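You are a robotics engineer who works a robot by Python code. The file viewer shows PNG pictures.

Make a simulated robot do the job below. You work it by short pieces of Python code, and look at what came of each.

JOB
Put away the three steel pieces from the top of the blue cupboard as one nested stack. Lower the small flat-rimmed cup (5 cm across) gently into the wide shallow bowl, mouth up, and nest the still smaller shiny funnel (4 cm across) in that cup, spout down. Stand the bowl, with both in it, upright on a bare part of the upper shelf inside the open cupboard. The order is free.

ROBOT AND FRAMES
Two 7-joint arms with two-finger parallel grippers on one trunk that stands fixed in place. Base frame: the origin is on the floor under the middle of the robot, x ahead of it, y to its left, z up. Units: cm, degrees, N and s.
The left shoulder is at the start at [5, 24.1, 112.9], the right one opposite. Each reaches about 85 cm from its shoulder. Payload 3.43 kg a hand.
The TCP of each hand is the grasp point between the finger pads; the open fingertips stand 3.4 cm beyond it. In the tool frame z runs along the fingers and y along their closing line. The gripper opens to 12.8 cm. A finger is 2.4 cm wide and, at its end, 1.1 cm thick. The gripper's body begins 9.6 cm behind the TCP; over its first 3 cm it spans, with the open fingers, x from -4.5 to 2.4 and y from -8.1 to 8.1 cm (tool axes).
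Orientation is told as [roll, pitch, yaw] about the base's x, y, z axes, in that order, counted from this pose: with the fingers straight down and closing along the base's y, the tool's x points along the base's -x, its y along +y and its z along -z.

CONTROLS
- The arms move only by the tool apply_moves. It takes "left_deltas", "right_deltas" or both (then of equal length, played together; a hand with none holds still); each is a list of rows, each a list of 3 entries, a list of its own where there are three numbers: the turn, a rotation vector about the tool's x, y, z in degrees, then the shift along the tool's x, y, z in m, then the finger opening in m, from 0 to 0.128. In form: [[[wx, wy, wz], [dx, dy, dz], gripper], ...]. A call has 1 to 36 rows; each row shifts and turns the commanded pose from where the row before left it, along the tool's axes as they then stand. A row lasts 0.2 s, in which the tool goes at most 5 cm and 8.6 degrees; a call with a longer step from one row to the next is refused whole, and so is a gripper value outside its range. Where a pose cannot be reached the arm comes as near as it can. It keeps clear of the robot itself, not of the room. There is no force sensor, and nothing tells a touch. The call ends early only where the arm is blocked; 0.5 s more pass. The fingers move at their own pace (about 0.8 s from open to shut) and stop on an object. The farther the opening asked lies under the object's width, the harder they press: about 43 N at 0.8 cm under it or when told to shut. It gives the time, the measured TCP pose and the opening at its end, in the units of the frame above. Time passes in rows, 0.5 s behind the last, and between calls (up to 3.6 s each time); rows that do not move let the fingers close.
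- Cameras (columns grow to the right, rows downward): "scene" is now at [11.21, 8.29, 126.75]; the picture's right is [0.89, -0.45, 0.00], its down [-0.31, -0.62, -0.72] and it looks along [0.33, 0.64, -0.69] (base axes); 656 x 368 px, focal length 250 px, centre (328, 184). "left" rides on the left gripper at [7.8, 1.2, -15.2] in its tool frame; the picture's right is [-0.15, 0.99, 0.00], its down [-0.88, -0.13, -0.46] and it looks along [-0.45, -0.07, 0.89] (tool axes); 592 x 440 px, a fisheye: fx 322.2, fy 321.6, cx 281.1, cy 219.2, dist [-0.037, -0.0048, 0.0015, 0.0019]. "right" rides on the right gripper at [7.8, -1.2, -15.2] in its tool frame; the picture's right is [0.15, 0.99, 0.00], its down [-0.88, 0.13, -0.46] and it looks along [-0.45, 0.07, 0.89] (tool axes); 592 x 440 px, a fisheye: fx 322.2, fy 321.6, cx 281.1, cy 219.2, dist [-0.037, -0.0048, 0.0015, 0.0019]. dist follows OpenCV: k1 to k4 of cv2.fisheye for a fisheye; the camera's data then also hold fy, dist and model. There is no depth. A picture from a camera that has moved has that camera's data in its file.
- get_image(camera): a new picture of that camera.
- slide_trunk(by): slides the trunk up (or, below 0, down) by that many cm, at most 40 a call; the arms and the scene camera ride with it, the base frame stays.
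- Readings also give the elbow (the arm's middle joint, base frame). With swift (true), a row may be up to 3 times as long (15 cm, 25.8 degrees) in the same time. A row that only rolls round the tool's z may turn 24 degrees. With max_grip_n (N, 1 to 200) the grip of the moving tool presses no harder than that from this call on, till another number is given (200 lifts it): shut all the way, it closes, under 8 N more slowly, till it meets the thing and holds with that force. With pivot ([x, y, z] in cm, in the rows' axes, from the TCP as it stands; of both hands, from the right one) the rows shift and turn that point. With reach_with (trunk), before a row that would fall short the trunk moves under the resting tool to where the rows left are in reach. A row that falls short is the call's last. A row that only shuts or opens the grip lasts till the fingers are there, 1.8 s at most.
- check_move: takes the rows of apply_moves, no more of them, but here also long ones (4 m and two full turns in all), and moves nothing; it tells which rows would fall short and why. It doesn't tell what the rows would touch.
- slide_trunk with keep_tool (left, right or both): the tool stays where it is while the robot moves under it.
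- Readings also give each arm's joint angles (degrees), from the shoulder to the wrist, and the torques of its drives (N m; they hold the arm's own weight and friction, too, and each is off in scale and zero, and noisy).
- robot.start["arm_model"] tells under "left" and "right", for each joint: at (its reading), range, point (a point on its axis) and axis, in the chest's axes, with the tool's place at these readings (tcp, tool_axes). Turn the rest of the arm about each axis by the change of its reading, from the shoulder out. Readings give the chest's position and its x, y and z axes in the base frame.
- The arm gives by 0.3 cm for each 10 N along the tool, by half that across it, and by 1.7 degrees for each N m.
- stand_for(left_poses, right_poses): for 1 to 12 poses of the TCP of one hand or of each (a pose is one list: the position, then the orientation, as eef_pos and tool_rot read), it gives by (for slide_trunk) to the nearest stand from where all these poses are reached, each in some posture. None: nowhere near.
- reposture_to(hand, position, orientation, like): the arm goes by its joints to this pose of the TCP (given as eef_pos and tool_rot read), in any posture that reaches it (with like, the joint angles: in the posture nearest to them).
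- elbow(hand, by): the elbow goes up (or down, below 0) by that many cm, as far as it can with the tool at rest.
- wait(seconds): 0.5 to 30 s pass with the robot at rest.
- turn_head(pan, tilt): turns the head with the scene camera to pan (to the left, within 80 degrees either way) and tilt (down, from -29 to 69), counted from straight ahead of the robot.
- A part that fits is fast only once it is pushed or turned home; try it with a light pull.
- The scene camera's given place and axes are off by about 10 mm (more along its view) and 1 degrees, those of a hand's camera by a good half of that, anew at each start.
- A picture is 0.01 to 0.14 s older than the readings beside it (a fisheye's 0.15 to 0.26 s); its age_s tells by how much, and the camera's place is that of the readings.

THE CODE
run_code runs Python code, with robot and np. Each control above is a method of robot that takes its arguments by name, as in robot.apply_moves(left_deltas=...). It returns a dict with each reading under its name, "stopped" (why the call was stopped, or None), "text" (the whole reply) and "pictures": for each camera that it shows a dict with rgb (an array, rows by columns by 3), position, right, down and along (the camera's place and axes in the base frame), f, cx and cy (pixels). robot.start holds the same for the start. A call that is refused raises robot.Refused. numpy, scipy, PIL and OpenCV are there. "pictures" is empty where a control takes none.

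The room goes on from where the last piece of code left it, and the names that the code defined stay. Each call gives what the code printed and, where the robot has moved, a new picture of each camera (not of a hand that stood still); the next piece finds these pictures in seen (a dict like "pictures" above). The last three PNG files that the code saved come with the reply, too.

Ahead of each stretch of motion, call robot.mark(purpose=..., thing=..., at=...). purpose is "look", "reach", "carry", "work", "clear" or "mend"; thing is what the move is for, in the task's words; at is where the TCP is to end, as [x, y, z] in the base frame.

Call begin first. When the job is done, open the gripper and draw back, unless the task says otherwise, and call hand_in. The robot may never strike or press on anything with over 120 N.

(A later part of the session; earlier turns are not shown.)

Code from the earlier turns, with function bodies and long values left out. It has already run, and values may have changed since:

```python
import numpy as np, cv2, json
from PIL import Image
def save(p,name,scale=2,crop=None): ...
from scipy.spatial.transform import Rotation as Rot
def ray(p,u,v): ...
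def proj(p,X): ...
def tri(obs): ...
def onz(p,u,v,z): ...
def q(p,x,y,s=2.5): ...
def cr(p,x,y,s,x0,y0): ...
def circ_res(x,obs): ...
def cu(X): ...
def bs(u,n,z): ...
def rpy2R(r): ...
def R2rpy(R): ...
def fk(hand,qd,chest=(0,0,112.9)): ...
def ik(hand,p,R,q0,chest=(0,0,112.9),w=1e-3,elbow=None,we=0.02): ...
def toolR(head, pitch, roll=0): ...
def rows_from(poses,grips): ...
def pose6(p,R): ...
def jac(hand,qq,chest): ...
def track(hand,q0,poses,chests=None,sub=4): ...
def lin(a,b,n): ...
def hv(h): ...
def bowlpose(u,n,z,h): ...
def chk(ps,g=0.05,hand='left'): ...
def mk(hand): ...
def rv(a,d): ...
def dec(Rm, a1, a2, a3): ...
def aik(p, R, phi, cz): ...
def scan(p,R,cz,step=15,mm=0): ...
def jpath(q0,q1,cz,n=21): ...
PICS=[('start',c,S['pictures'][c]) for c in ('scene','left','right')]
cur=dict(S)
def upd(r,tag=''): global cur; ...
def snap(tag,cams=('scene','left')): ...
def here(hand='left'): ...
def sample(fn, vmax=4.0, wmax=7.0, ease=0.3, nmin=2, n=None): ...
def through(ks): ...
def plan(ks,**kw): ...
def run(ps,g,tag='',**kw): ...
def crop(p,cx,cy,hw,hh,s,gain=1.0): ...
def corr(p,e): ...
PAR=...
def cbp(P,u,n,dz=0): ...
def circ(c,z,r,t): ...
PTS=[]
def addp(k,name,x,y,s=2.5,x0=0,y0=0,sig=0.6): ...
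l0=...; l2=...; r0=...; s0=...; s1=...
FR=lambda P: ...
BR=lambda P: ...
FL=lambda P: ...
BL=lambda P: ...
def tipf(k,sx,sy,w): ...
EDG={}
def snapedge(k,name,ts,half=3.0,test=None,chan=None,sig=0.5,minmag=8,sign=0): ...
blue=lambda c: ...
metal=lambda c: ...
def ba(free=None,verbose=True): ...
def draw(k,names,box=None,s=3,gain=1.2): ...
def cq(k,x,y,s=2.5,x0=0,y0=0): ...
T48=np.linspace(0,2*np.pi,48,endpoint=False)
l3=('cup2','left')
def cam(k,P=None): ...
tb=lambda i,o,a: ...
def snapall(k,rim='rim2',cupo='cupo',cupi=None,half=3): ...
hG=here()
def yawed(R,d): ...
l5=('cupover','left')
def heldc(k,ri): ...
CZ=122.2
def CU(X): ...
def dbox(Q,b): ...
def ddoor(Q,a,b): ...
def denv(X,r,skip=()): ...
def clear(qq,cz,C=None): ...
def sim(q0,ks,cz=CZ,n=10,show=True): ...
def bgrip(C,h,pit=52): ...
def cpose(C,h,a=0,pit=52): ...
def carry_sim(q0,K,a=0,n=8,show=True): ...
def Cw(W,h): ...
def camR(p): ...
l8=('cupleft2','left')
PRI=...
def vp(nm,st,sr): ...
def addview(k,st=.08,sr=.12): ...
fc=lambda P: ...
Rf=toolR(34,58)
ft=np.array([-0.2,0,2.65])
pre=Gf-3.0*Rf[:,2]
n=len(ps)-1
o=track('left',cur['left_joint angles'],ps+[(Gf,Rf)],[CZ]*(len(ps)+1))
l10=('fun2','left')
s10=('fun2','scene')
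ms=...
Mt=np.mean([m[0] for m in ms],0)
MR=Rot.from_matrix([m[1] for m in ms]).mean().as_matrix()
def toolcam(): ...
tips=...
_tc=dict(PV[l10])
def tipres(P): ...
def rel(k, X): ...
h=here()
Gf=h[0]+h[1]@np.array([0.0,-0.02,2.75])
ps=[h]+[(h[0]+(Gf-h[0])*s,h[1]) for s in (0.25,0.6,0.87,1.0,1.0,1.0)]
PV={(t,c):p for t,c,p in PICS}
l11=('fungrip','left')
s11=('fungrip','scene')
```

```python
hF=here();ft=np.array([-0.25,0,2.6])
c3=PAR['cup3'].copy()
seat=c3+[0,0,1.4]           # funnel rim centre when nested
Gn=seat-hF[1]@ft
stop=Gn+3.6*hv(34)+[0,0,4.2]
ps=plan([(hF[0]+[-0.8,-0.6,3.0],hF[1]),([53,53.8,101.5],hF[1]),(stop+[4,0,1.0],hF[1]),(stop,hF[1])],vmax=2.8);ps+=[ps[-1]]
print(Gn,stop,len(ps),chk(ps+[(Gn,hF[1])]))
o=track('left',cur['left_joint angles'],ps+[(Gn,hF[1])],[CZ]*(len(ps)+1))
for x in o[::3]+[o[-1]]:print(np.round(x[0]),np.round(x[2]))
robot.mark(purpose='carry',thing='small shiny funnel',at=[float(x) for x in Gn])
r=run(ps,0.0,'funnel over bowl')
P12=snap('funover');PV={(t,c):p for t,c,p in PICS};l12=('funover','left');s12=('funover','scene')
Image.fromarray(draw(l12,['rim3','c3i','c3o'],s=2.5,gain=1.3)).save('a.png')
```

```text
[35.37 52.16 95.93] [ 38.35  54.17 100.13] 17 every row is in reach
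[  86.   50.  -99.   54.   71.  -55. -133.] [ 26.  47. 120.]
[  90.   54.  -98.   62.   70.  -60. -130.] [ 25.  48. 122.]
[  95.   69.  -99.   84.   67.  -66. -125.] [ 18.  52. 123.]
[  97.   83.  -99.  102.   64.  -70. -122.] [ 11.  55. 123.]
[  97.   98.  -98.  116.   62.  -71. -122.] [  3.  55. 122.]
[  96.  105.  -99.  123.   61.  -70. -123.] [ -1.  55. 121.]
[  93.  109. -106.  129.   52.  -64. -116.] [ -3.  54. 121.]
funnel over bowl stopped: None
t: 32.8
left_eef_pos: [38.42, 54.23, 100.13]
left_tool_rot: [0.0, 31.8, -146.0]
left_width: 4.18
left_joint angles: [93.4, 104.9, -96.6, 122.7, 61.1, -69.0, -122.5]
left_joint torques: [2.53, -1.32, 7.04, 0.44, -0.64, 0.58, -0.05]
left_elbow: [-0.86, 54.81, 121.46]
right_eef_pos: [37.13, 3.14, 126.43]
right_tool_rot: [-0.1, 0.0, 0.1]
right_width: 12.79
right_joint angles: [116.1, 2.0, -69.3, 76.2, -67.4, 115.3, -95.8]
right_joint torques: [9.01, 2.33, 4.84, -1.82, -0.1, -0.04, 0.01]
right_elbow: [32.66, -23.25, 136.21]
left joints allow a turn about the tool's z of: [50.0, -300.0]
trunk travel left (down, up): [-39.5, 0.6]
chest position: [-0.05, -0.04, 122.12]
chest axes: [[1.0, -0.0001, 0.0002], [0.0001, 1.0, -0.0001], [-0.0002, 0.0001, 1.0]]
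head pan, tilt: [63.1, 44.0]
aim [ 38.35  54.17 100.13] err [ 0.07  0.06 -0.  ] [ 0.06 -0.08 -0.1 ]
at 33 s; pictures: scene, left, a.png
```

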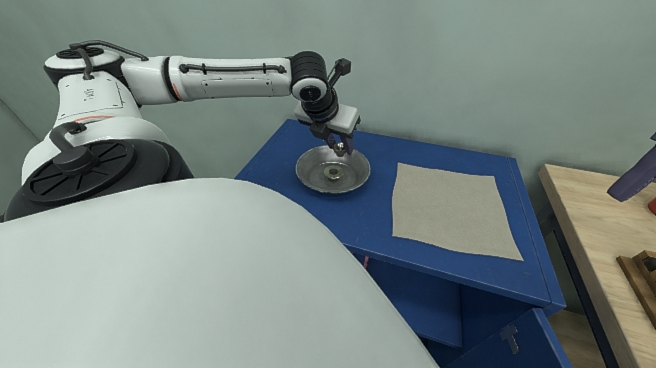

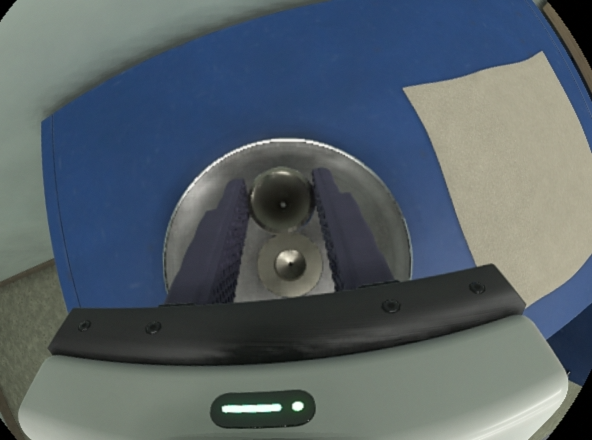

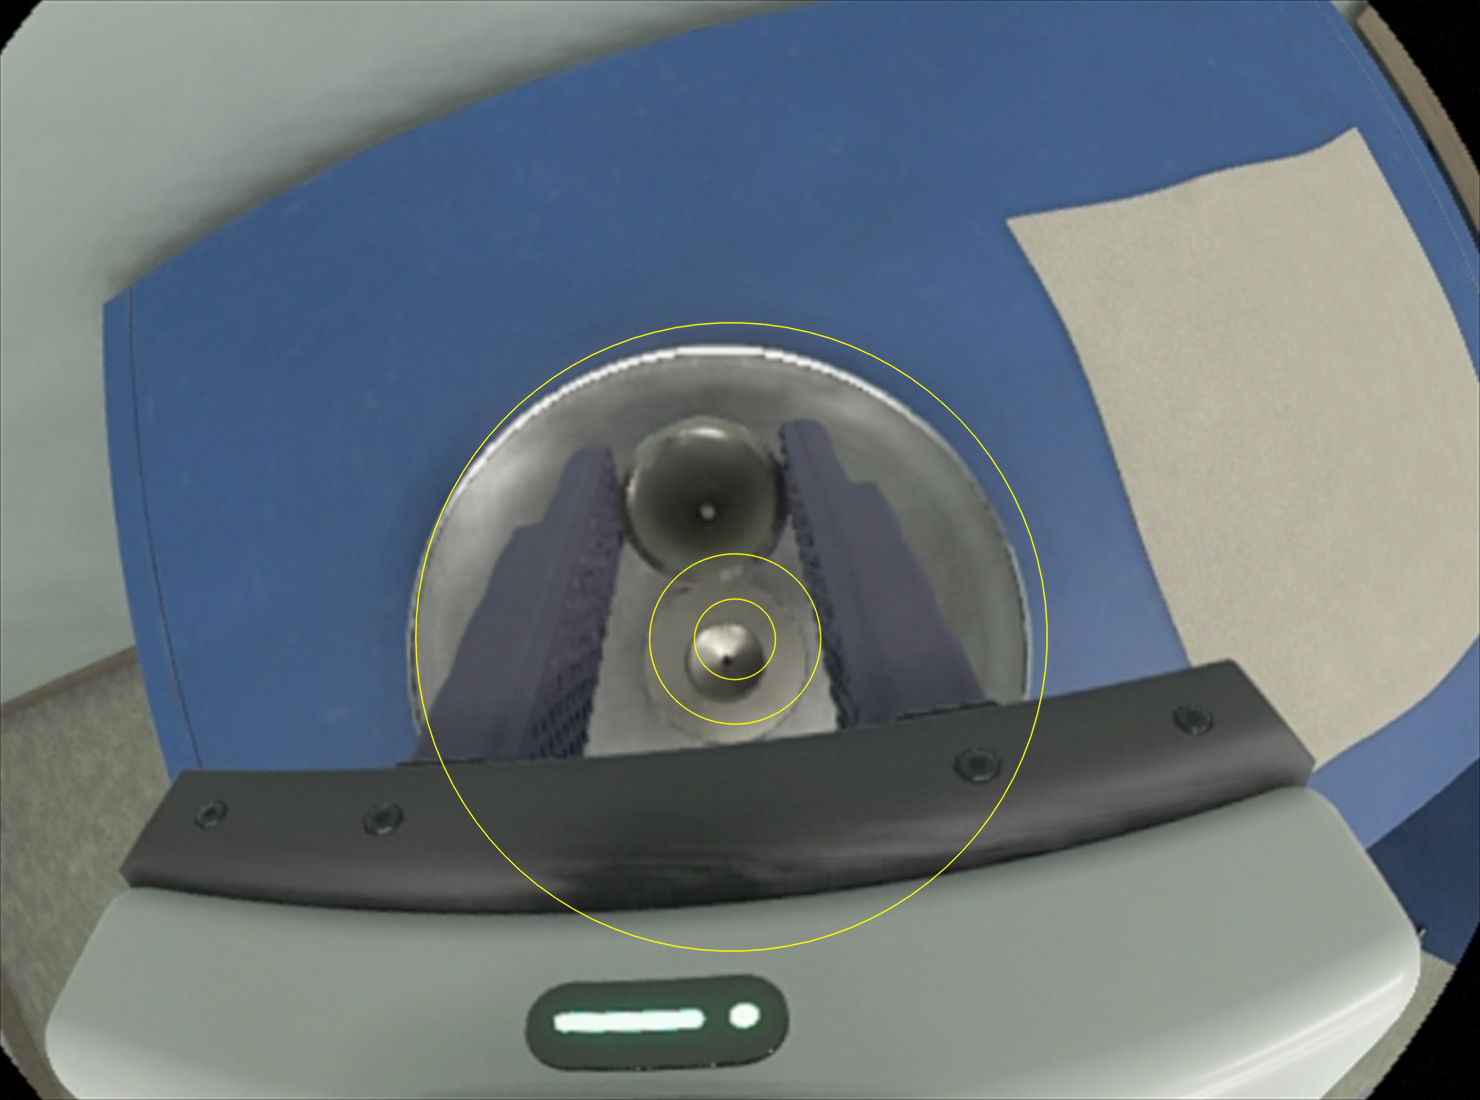

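```python
old=PV[l12]
upd(robot.wait(seconds=0.5),'settle')
P13=snap('funover2');PV={(t,c):p for t,c,p in PICS};l13=('funover2','left');s13=('funover2','scene')
print(old['position'],PV[l13]['position'],old['age_s'],PV[l13]['age_s'])
g1=cv2.cvtColor(old['rgb'],cv2.COLOR_RGB2GRAY).astype(np.float32)[20:160,20:560];g2=cv2.cvtColor(PV[l13]['rgb'],cv2.COLOR_RGB2GRAY).astype(np.float32)[20:160,20:560]
print(cv2.phaseCorrelate(g1,g2))
Image.fromarray(draw(l13,['rim3','c3i','c3o','back','lside'],s=2.5,gain=1.3)).save('a.png')
Image.fromarray(crop(PV[l13],285,235,60,75,9,1.3)).save('b.png')
```

```text
settle stopped: None
t: 33.3
left_eef_pos: [38.46, 54.22, 100.12]
left_tool_rot: [0.0, 31.7, -146.0]
left_width: 4.18
left_joint angles: [93.4, 104.8, -96.6, 122.6, 61.2, -69.1, -122.5]
left_joint torques: [3.1, -1.82, 7.12, 0.13, -0.63, 0.5, -0.01]
left_elbow: [-0.86, 54.81, 121.46]
right_eef_pos: [37.15, 3.14, 126.41]
right_tool_rot: [-0.1, 0.0, 0.1]
right_width: 12.79
right_joint angles: [116.1, 2.0, -69.3, 76.2, -67.4, 115.3, -95.8]
right_joint torques: [9.17, 2.54, 5.02, -2.02, -0.05, 0.01, -0.03]
right_elbow: [32.66, -23.25, 136.21]
trunk travel left (down, up): [-39.5, 0.6]
chest position: [-0.04, -0.04, 122.12]
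chest axes: [[1.0, 0.0, 0.0], [0.0, 1.0, -0.0001], [0.0, 0.0001, 1.0]]
head pan, tilt: [63.1, 44.0]
[ 37.77  52.63 117.07] [ 37.97  52.7  117.02] 0.203 0.18
((3.694397619325798, -5.950137640657701), 0.49110424028011995)
at 33 s; pictures: scene, a.png, b.png
```

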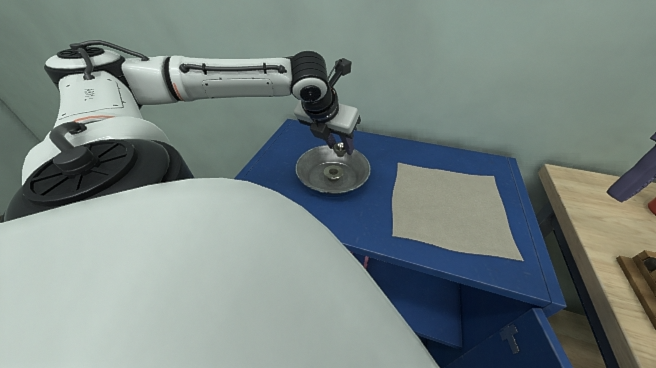

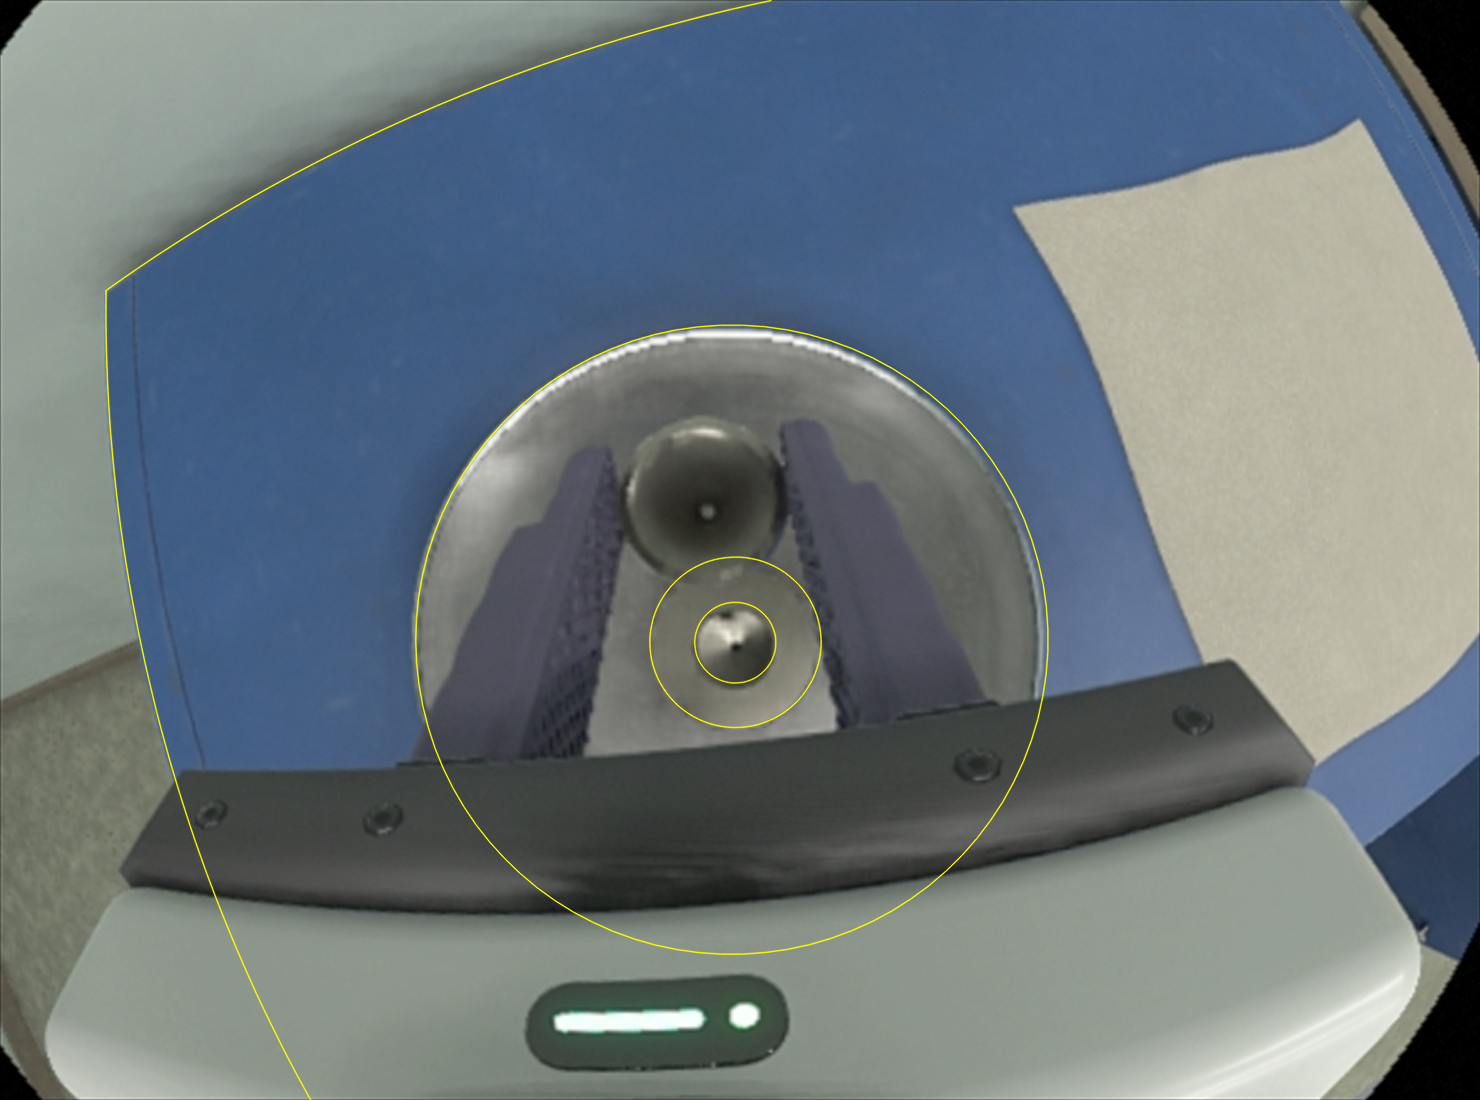

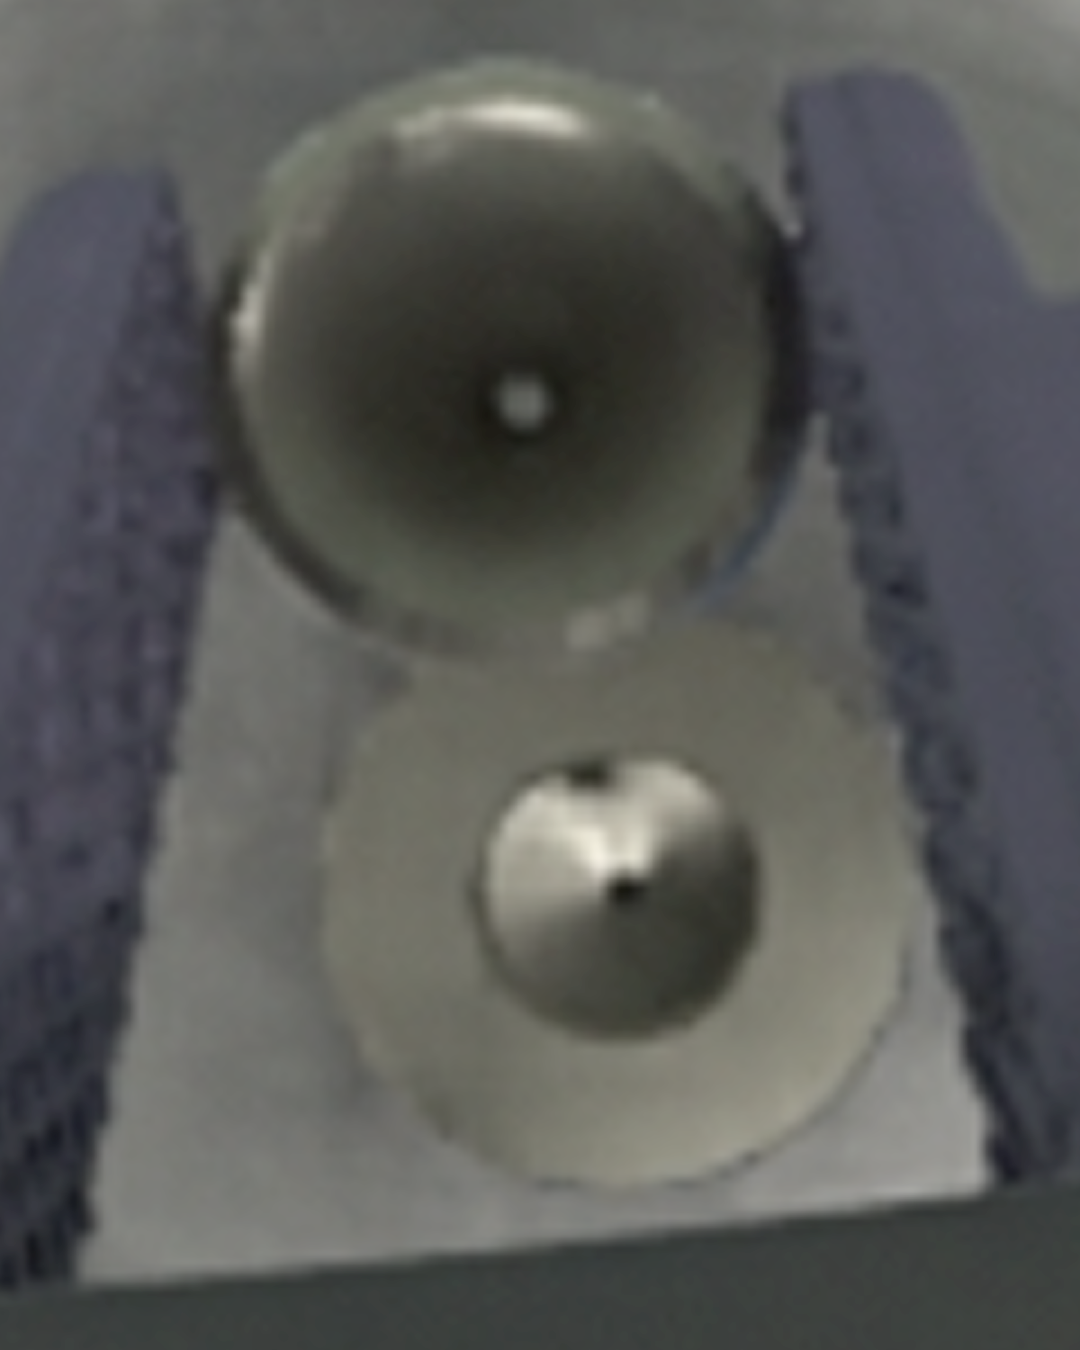

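```python
PRI=[lambda P:np.array([(P[c][2]-P['cb'][3]-0.15)/0.15 for c in('cFL','cFR','cBL','cBR')]),lambda P:(P['bowl'][4:]-[90.0,6.55])/.1,
     lambda P:np.array([P['held'][1]/0.03,((hG[0]+hG[1]@P['held'])[2]-P['cup'][2])/0.05]),lambda P:np.array([(P['cup3'][2]-P['cup'][2]-0.3)/0.1]),tipres]
lag=['v_%s_%s'%k for k in (l2,l3,l5,l8,l10)]
for nm in [k for k in PAR if k.startswith('v_')]: vp(nm,*((.35,.4) if nm in lag else (.08,.12)))
addview(l11);addview(l13);addview(s13)
addp(l13,'cBL',1013,208,sig=.7);addp(l13,'cBR',1360,119,sig=.7);addp(l13,BL,106,292,sig=.7);addp(l11,'cBR',541.5,222,s=1,sig=1);addp(l11,BR,542,93.5,s=1,sig=1)
for it in range(2):
    hf=5 if it==0 else 2.5
    snapall(l13,'rim3',None,None,half=hf);snapall(l11,None,None,None,half=hf)
    print(snapedge(l11,'funo',T48,half=hf,test=lambda i,o,a:blue(o) and i[1]>=i[2]-6 and i[1]>40,chan=[1,.3,-.8],sign=-1,sig=.8))
    if it==0:
        pts_=np.array([(x+.5)/9-.5+x0 for x,x0 in []])
        mouth=np.array([[470,890],[505,790],[600,752],[700,768],[762,890],[730,985],[620,1040],[515,1000]])
        outer=np.array([[322,900],[365,1060],[450,1145],[620,1190],[790,1140],[885,1020],[917,880],[760,632]])
        for nm,arr in (('c3i',mouth),('c3o',outer)):
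            uv=(arr+.5)/9-.5+[225,160];c0=np.array([(620+.5)/9-.5+225,(895+.5)/9-.5+160]);nr=(uv-c0)/np.linalg.norm(uv-c0,axis=1)[:,None]
            Xw=np.array([onz(cam(l13),*a,92.2) for a in uv]);cw=onz(cam(l13),*c0,92.2)
            EDG[(l13,nm)]=(np.arctan2(Xw[:,1]-cw[1],Xw[:,0]-cw[0]),uv,nr,.5)
    ba(verbose=0)
for k in ('left','cb','bowl','cup','fun','held','bowl3','cup3','v_funover2_left','v_fungrip_left','tip'):print(k,PAR[k])
ftool=rel(l11,PAR['fun'][:3]);ctool=rel(l13,PAR['cup3']);print('funnel rim in tool',ftool,'cup mouth in tool',ctool)
h=here();tc=toolcam();dn=h[1].T@[0,0,-1.]
print('funnel rim centre px',proj(tc,ftool),'hole if level at depth 1.5/2/2.8',[proj(tc,ftool+dn*d)[0] for d in (1.5,2,2.8)],'seen',(np.array([523,403])+.5)/9-.5+[225,160])
print('cup minus funnel, base axes',h[1]@(ctool-ftool))
im=draw(l13,['c3i','c3o'],(285,235,60,75),9,1.3)
ring=ftool+(circ([0,0],0,PAR['fun'][3],T48)@h[1]);uv=(proj(tc,ring)-[225,160]+.5)*9-.5
cv2.polylines(im,[np.round(uv).astype(np.int32)],True,(0,255,255),1,cv2.LINE_AA);Image.fromarray(im).save('a.png')
```

```text
('funover2', 'left') 27 [21, 27, 13] 0 0
('fungrip', 'left') 0 [4, 0, 5] 0 0
30
('funover2', 'left') 27 [21, 27, 14] 0 0
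('fungrip', 'left') 0 [2, 0, 5] 0 0
30
left [-0.03  0.33 -0.27  0.06  0.34 -0.35]
cb [57.7   4.61 45.03 89.59 75.03 44.92]
bowl [34.64 57.54 93.95  9.74 90.    6.55]
cup [36.64 84.09 91.92  2.64  1.26]
fun [67.27 54.06 92.34  2.09]
held [ 0.12 -0.01  1.73]
bowl3 [36.16 52.92]
cup3 [36.35 52.71 92.15]
v_funover2_left [ 0.3  -0.15  0.07 -0.06 -0.35 -0.06]
v_fungrip_left [-0.01 -0.05  0.01  0.04 -0.05 -0.07]
tip [1.17 3.41]
funnel rim in tool [-0.25 -0.01  2.64] cup mouth in tool [-6.47  0.11  5.21]
funnel rim centre px [[280.07 199.38]] hole if level at depth 1.5/2/2.8 [array([281.75, 202.5 ]), array([282.26, 203.44]), array([283.03, 204.87])] seen [282.67 204.33]
cup minus funnel, base axes [-3.2  -2.3  -5.45]
at 33 s; pictures: a.png
```

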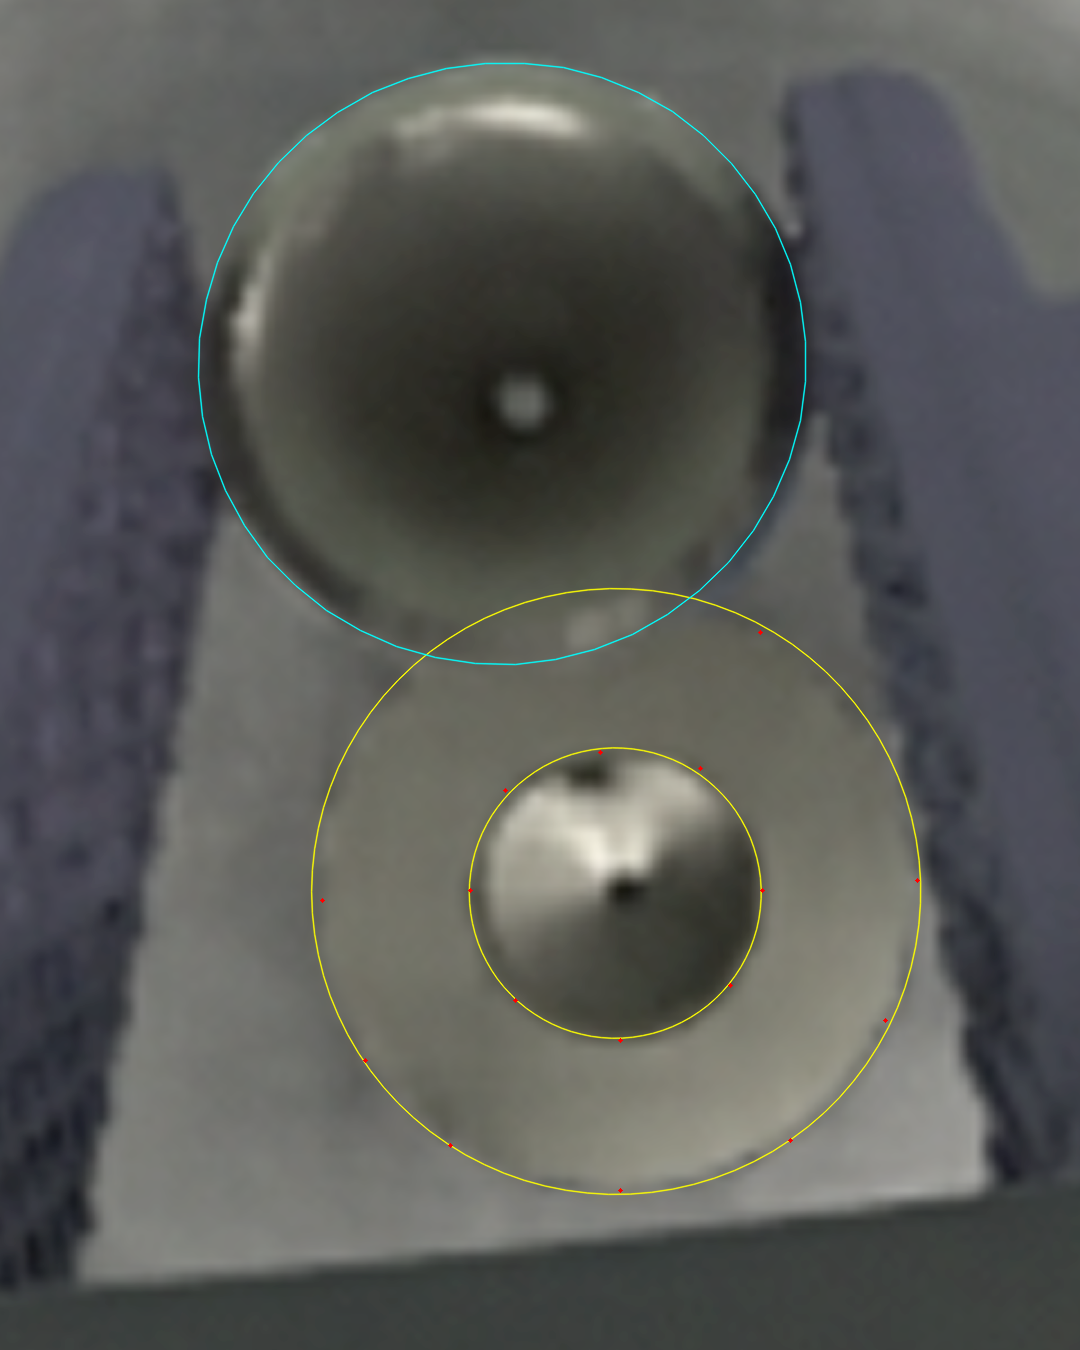

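```python
h=here();d=h[1]@(ctool-ftool)
tg=h[0]+[d[0],d[1],d[2]+2.75+0.45]
ps=[h]+[(h[0]+np.array([(tg-h[0])[0]*s,(tg-h[0])[1]*s,(tg-h[0])[2]*sz]),h[1]) for s,sz in ((.18,.1),(.5,.35),(.8,.65),(.95,.88),(1,1))]
robot.mark(purpose='carry',thing='small shiny funnel',at=[float(x) for x in tg-[0,0,1.7]])
r=run(ps,0.0,'funnel aligned');upd(robot.wait(seconds=0.5),'settle')
P14=snap('funal');PV={(t,c):p for t,c,p in PICS};l14=('funal','left');s14=('funal','scene')
h=here();tc=toolcam();dn=h[1].T@[0,0,-1.]
im=crop(PV[l14],282,205,55,55,10,1.3).copy()
for c0,rr,col in ((ftool,PAR['fun'][3],(0,255,255)),(ftool+dn*3.2,2.6,(255,255,0))):
    uv=(proj(tc,c0+(circ([0,0],0,rr,T48)@h[1]))-[227,150]+.5)*10-.5
    cv2.polylines(im,[np.round(uv).astype(np.int32)],True,col,1,cv2.LINE_AA)
Image.fromarray(im).save('a.png');Image.fromarray(crop(PV[l14],282,205,55,55,10,1.3)).save('b.png')
Image.fromarray(crop(PV[s14],333,165,30,25,16,1.3)).save('c.png')
```

```text
funnel aligned stopped: None
t: 34.7
left_eef_pos: [35.19, 52.05, 97.78]
left_tool_rot: [0.0, 31.7, -146.0]
left_width: 4.18
left_joint angles: [95.2, 109.8, -104.0, 130.5, 54.7, -67.5, -117.6]
left_joint torques: [1.8, -1.08, 6.58, 0.44, -0.56, 0.52, -0.06]
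left_elbow: [-3.6, 53.89, 121.29]
right_eef_pos: [37.15, 3.13, 126.41]
right_tool_rot: [-0.1, 0.0, 0.1]
right_width: 12.79
right_joint angles: [115.7, 2.2, -69.4, 76.8, -67.5, 115.0, -95.6]
right_joint torques: [9.43, 2.18, 5.04, -1.91, -0.07, -0.04, -0.01]
right_elbow: [32.83, -23.61, 136.79]
left joints allow a turn about the tool's z of: [60.0, -320.0]
trunk travel left (down, up): [-39.5, 0.6]
chest position: [-0.06, -0.02, 122.42]
chest axes: [[1.0, 0.0, 0.0], [0.0, 1.0, 0.0], [0.0, 0.0, 1.0]]
head pan, tilt: [63.1, 44.0]
aim [35.26 51.92 97.87] err [-0.07  0.13 -0.09] [0. 0. 0.]
settle stopped: None
t: 35.2
left_eef_pos: [35.19, 52.08, 97.78]
left_tool_rot: [0.0, 31.7, -146.0]
left_width: 4.18
left_joint angles: [95.2, 109.8, -104.0, 130.5, 54.8, -67.5, -117.6]
left_joint torques: [2.2, -2.21, 6.59, 0.61, -0.68, 0.46, -0.02]
left_elbow: [-3.6, 53.89, 121.29]
right_eef_pos: [37.15, 3.14, 126.41]
right_tool_rot: [-0.1, 0.0, 0.1]
right_width: 12.79
right_joint angles: [115.7, 2.2, -69.4, 76.8, -67.5, 114.9, -95.6]
right_joint torques: [9.13, 2.09, 4.92, -2.07, -0.06, 0.01, -0.01]
right_elbow: [32.83, -23.61, 136.79]
trunk travel left (down, up): [-39.5, 0.6]
chest position: [-0.06, -0.01, 122.42]
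chest axes: [[1.0, 0.0, -0.0001], [0.0, 1.0, -0.0001], [0.0001, 0.0001, 1.0]]
head pan, tilt: [63.1, 44.0]
at 35 s; pictures: scene, left, a.png, b.png, c.png
```

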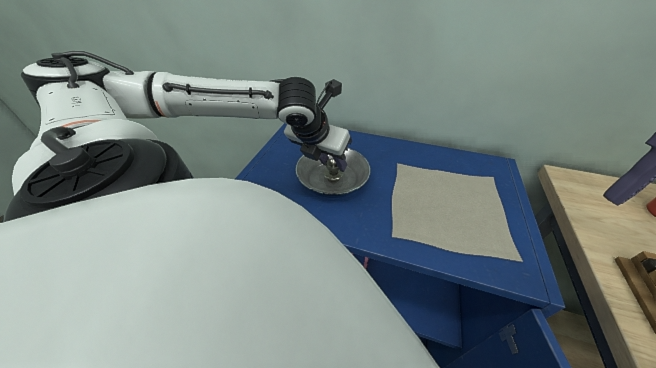

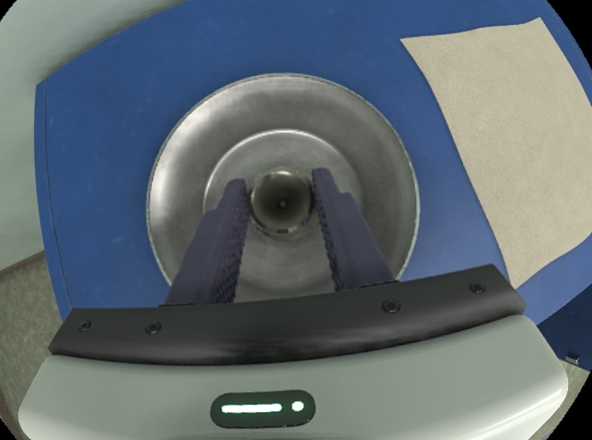

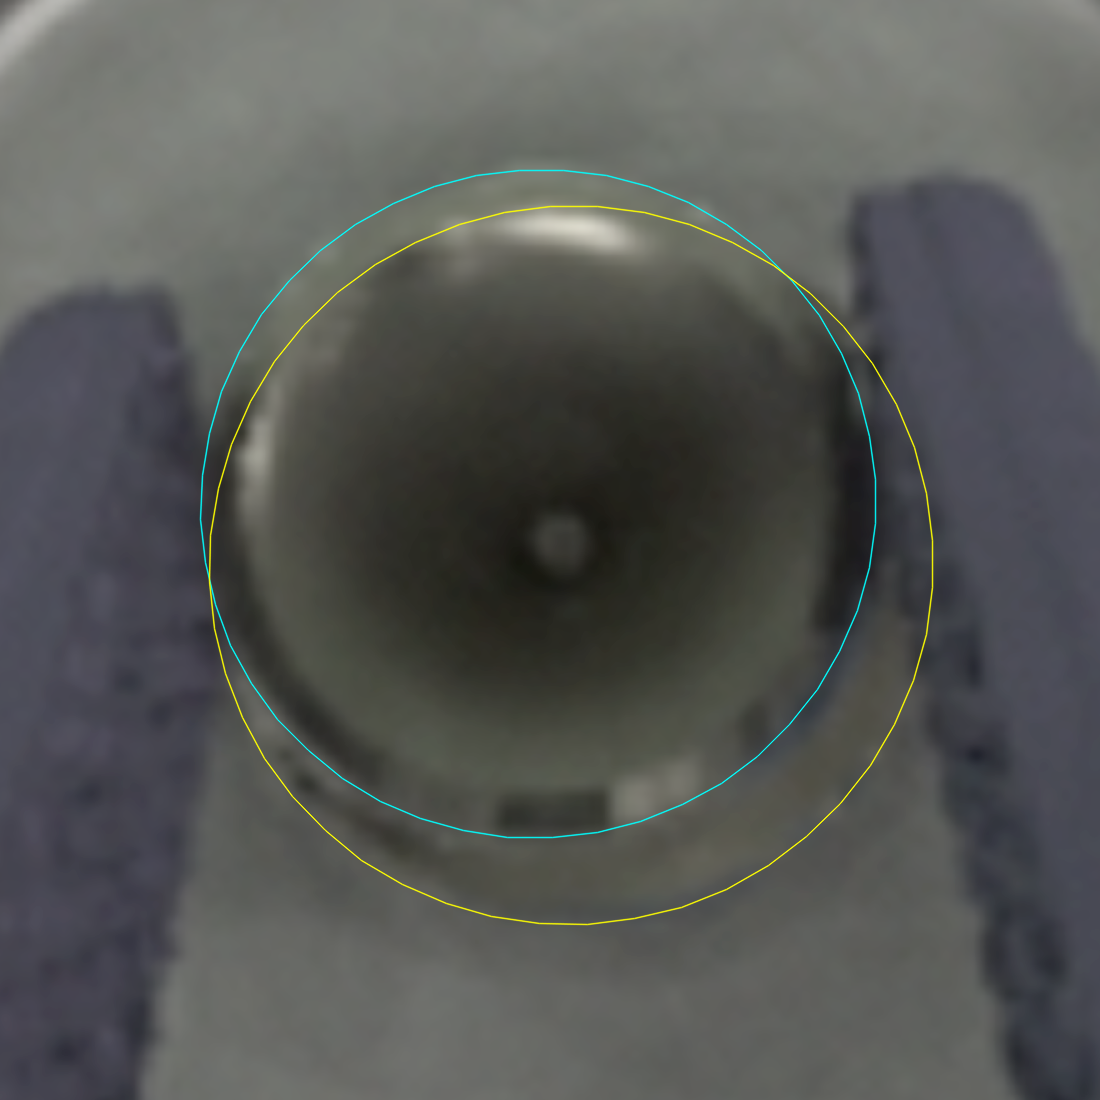

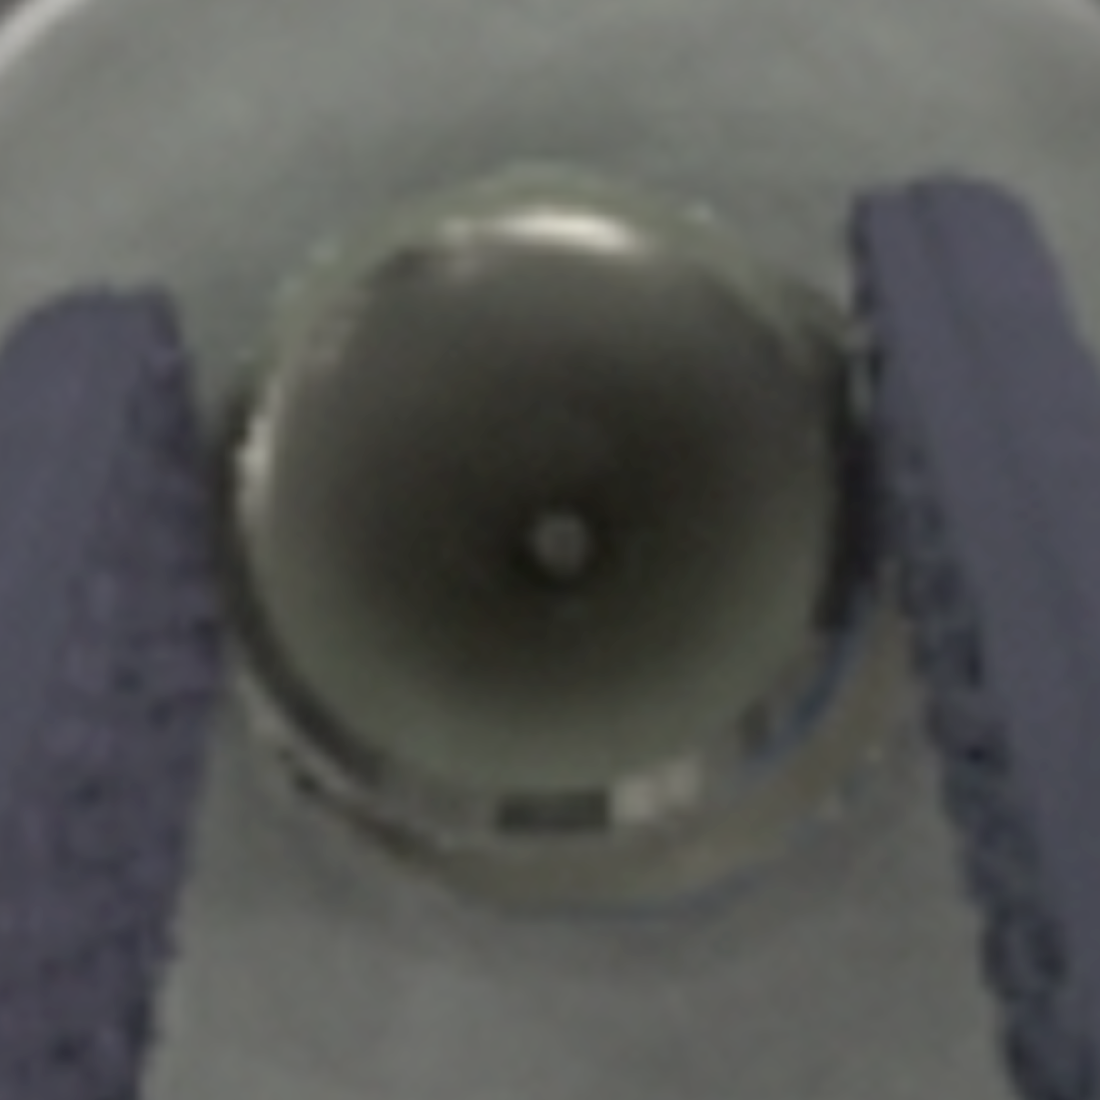

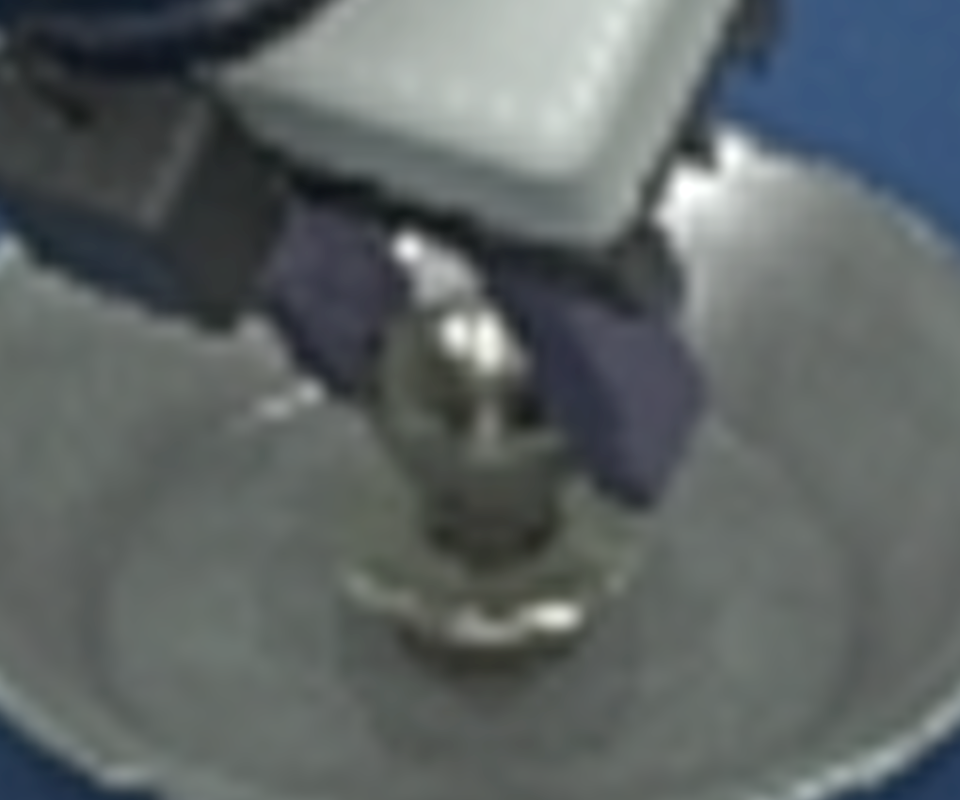

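```python
addview(l14,.2,.2)
addp(l14,'cBL',400,39,s=1,sig=1);addp(l14,'cBR',540,17,s=1,sig=1);addp(l14,BL,37,85,s=1,sig=1)
for it in range(2):
    snapall(l14,'rim3',None,None,half=5 if it==0 else 2.5);ba(['v_funal_left'],verbose=0)
d=h[1]@(rel(l14,PAR['cup3'])-ftool);print('cup minus funnel',d,PAR['v_funal_left'])
corr_=np.array([0.085,-0.0,0])*0.5+np.array([d[0],d[1],0])*0.5
print(corr_)
assert np.linalg.norm(corr_)<0.25
h=here();dz=d[2]+1.45
ps=[h]+[(h[0]+corr_*min(1,s*5)+[0,0,dz*s],h[1]) for s in (.1,.25,.45,.65,.82,.93,1.0)]
r=run(ps,0.0,'funnel in');upd(robot.wait(seconds=0.5),'settle')
P15=snap('funin');PV={(t,c):p for t,c,p in PICS};l15=('funin','left');s15=('funin','scene')
Image.fromarray(np.hstack([crop(PV[l14],282,205,48,48,8,1.3),crop(PV[l15],282,205,48,48,8,1.3)])).save('a.png')
Image.fromarray(np.hstack([crop(PV[s14],333,168,24,24,16,1.3),crop(PV[s15],333,168,24,24,16,1.3)])).save('c.png')
```

```text
('funal', 'left') 29 [13, 32, 8] 0 0
('funal', 'left') 33 [14, 32, 9] 0 0
cup minus funnel [ 0.18  0.08 -3.29] [-0.03  0.05 -0.02  0.18  0.08 -0.03]
[0.13 0.04 0.  ]
funnel in stopped: None
t: 36.9
left_eef_pos: [35.29, 51.95, 96.22]
left_tool_rot: [0.0, 31.9, -145.9]
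left_width: 4.19
left_joint angles: [93.6, 108.8, -106.4, 129.6, 51.9, -64.6, -115.3]
left_joint torques: [0.78, -1.63, 4.51, 0.73, -0.17, 0.56, 0.03]
left_elbow: [-3.07, 54.01, 121.2]
right_eef_pos: [37.12, 3.11, 126.43]
right_tool_rot: [-0.1, 0.0, 0.1]
right_width: 12.79
right_joint angles: [115.7, 2.2, -69.4, 76.9, -67.6, 114.9, -95.6]
right_joint torques: [9.08, 2.25, 4.98, -1.94, -0.05, -0.03, -0.02]
right_elbow: [32.83, -23.61, 136.79]
left joints allow a turn about the tool's z of: [60.0, -330.0]
trunk travel left (down, up): [-39.5, 0.6]
chest position: [-0.09, -0.05, 122.43]
chest axes: [[1.0, 0.0, 0.0003], [0.0, 1.0, 0.0003], [-0.0003, -0.0003, 1.0]]
head pan, tilt: [63.1, 44.0]
aim [35.32 52.12 95.94] err [-0.03 -0.17  0.28] [ 0.11 -0.17  0.1 ]
settle stopped: None
t: 37.4
left_eef_pos: [35.29, 51.95, 96.21]
left_tool_rot: [0.0, 31.9, -145.9]
left_width: 4.19
left_joint angles: [93.5, 108.8, -106.4, 129.6, 51.8, -64.6, -115.3]
left_joint torques: [1.04, -1.3, 4.75, 0.79, 0.0, 0.36, 0.0]
left_elbow: [-3.07, 54.01, 121.2]
right_eef_pos: [37.11, 3.1, 126.41]
right_tool_rot: [-0.1, 0.0, 0.1]
right_width: 12.79
right_joint angles: [115.7, 2.2, -69.4, 76.9, -67.6, 114.9, -95.6]
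right_joint torques: [9.37, 2.29, 5.03, -2.19, -0.05, 0.0, -0.03]
right_elbow: [32.83, -23.61, 136.79]
trunk travel left (down, up): [-39.5, 0.6]
chest position: [-0.09, -0.05, 122.43]
chest axes: [[1.0, 0.0, 0.0003], [0.0, 1.0, 0.0003], [-0.0003, -0.0003, 1.0]]
head pan, tilt: [63.1, 44.0]
at 37 s; pictures: scene, left, a.png, c.png
```

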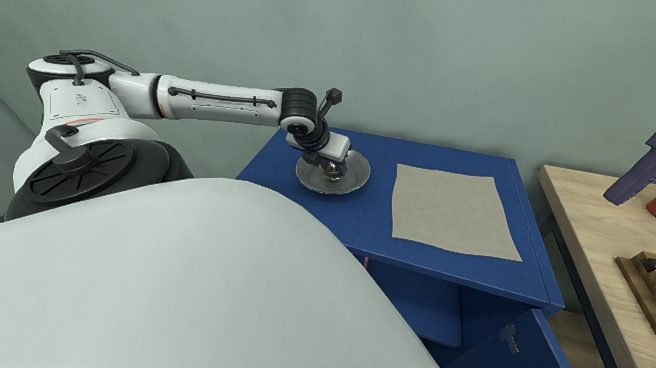

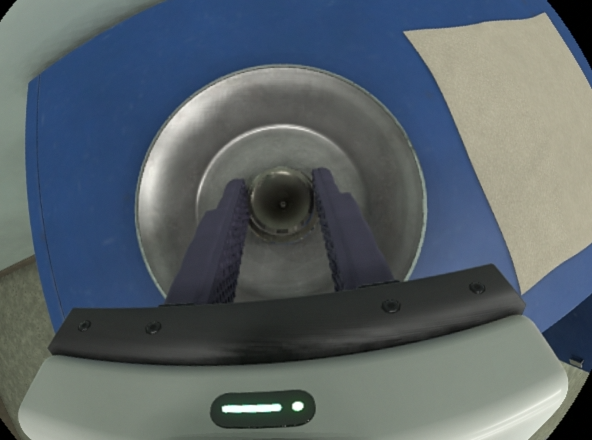

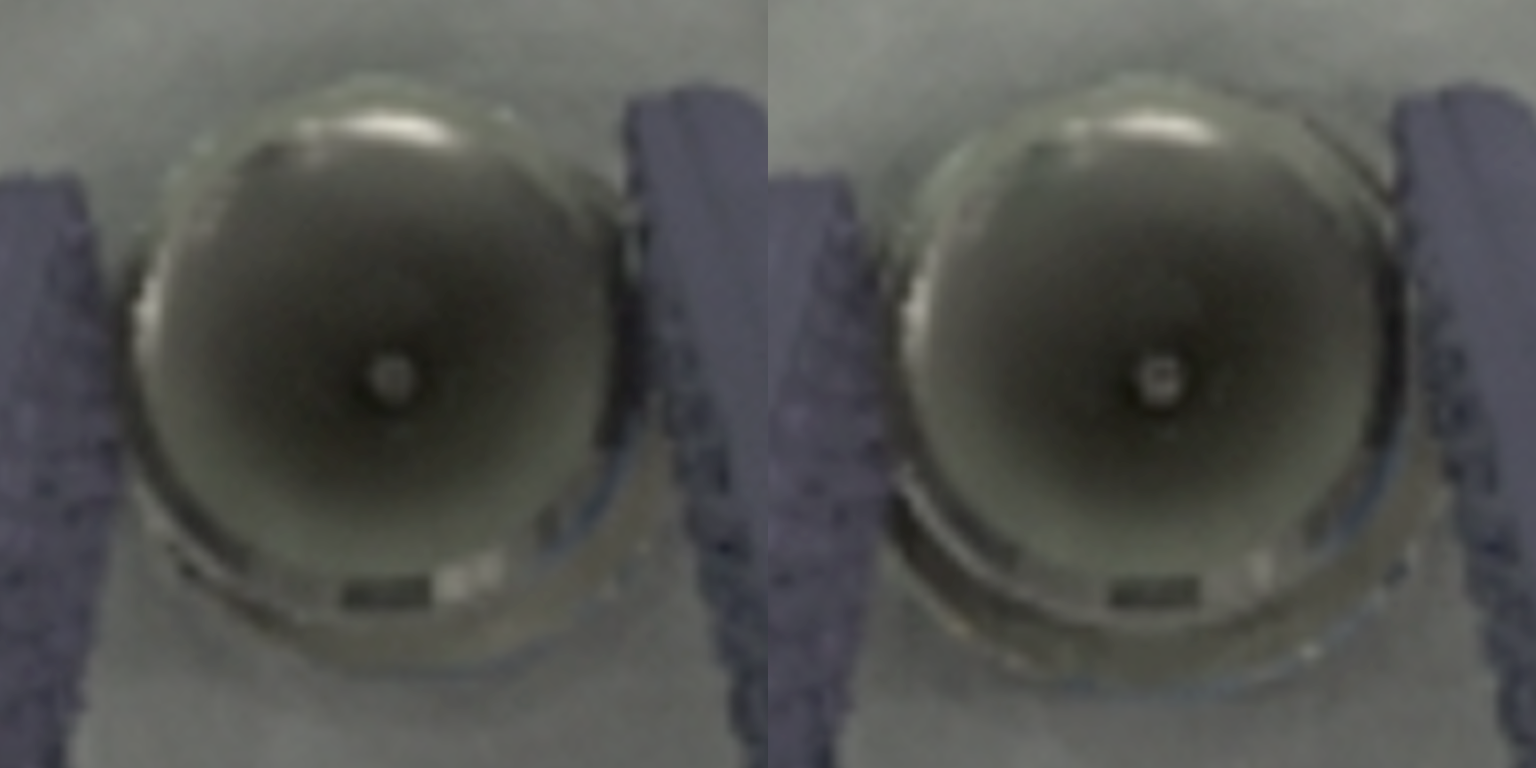

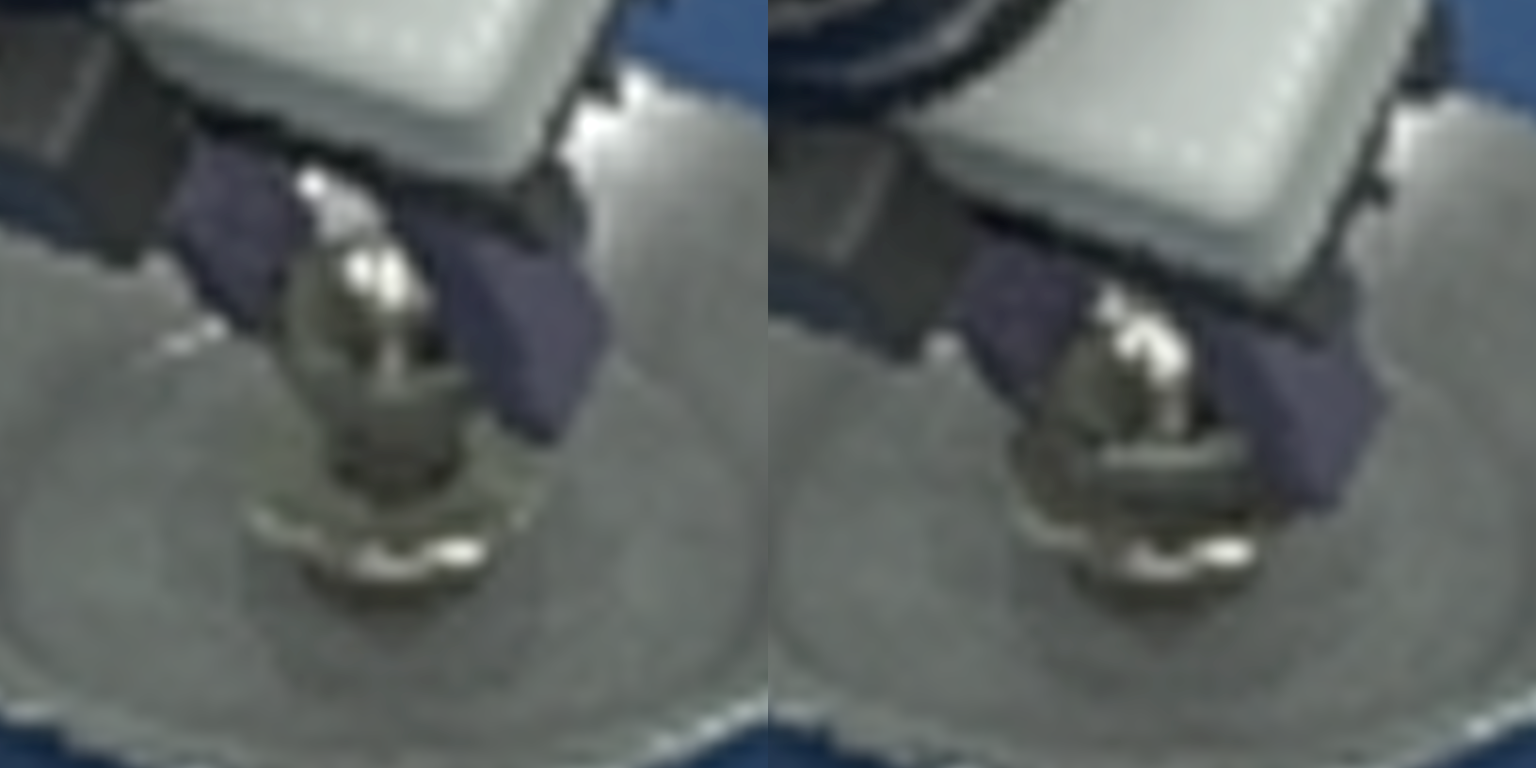

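```python
O=np.array([PAR['cb'][0],PAR['cb'][1],0]);_a=np.radians(PAR['cb'][2]);N=np.array([np.cos(_a),np.sin(_a),0]);U=np.array([-np.sin(_a),np.cos(_a),0])
def line3(im,k,a,b,T,col=(255,255,0)):
    X=np.array([bs(*(np.array(a,float)+(np.array(b,float)-np.array(a,float))*s)) for s in np.linspace(0,1,30)])
    cv2.polylines(im,[np.round(T(proj(cam(k),X))*8).astype(np.int32)],False,col,1,cv2.LINE_AA,3)
def drawL(k,box,s,lines,gain=1.6):
    cx,cy,hw,hh=box;im=crop(PV[k],cx,cy,hw,hh,s,gain).copy();T=lambda uv:(uv-[cx-hw,cy-hh]+.5)*s-.5
    for a,b in lines: line3(im,k,a,b,T)
    return im
for nm,o in {'door top outer-corner':[cq(r0,279,288),cq(l0,219,620)],'door top inner corner':[cq(r0,289,270),cq(l0,219,612)],'door hinge top':[cq(r0,722,584),cq(s0,1440,715),cq(s1,1350,772)],'door hinge top2':[cq(s0,1413,717),cq(s1,1331,774),cq(r0,725,571)],
  'post bot a':[cq(r0,372,358,5,280,20),cq(l0,352,612,5,230,0)],'post bot b':[cq(r0,388,338,5,280,20),cq(l0,374,597,5,230,0)],
  'top front lower corner':[cq(s0,1440,715),cq(s1,1354,770)],'pink FR':[cq(r0,630,608,5,280,20),cq(s0,916,666),cq(s1,914,671)]}.items():
    X,e=tri(o);print(nm,cu(X),e)
print(cu(PAR['sFR']),cu(PAR['sFL']))
LN=[([0,0,89.55],[75,0,89.55]),([0,0,87.3],[75,0,87.3]),([2.3,3,47.5],[72.7,3,47.5]),([2.3,3,47.5],[2.3,44,47.5]),([35.5,2,4],[35.5,2,87]),([39.5,2,4],[39.5,2,87])]
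Image.fromarray(drawL(r0,(420,130,160,120),4.5,LN)).save('a.png')
Image.fromarray(drawL(s0,(470,280,160,88),4.5,LN)).save('b.png')
Image.fromarray(drawL(l0,(340,140,140,130),4.5,LN)).save('c.png')
```

```text
door top outer-corner [ -6.76 -33.95  85.64] [0.2, 0.2]
door top inner corner [ -4.93 -34.01  86.55] [0.18, 0.18]
door hinge top [ 4.01 -1.41 88.97] [0.24, 0.19, 0.1]
door hinge top2 [ 4.28 -1.04 87.28] [0.06, 0.08, 0.02]
post bot a [36.64  2.45  3.85] [0.39, 0.39]
post bot b [38.85  2.7   2.47] [0.25, 0.25]
top front lower corner [ 1.57  0.64 85.93] [0.02, 0.02]
pink FR [35.26 14.45 50.88] [1.32, 1.39, 2.58]
[ 2.99  3.02 47.93] [72.08  3.32 47.39]
at 37 s; pictures: a.png, b.png, c.png
```

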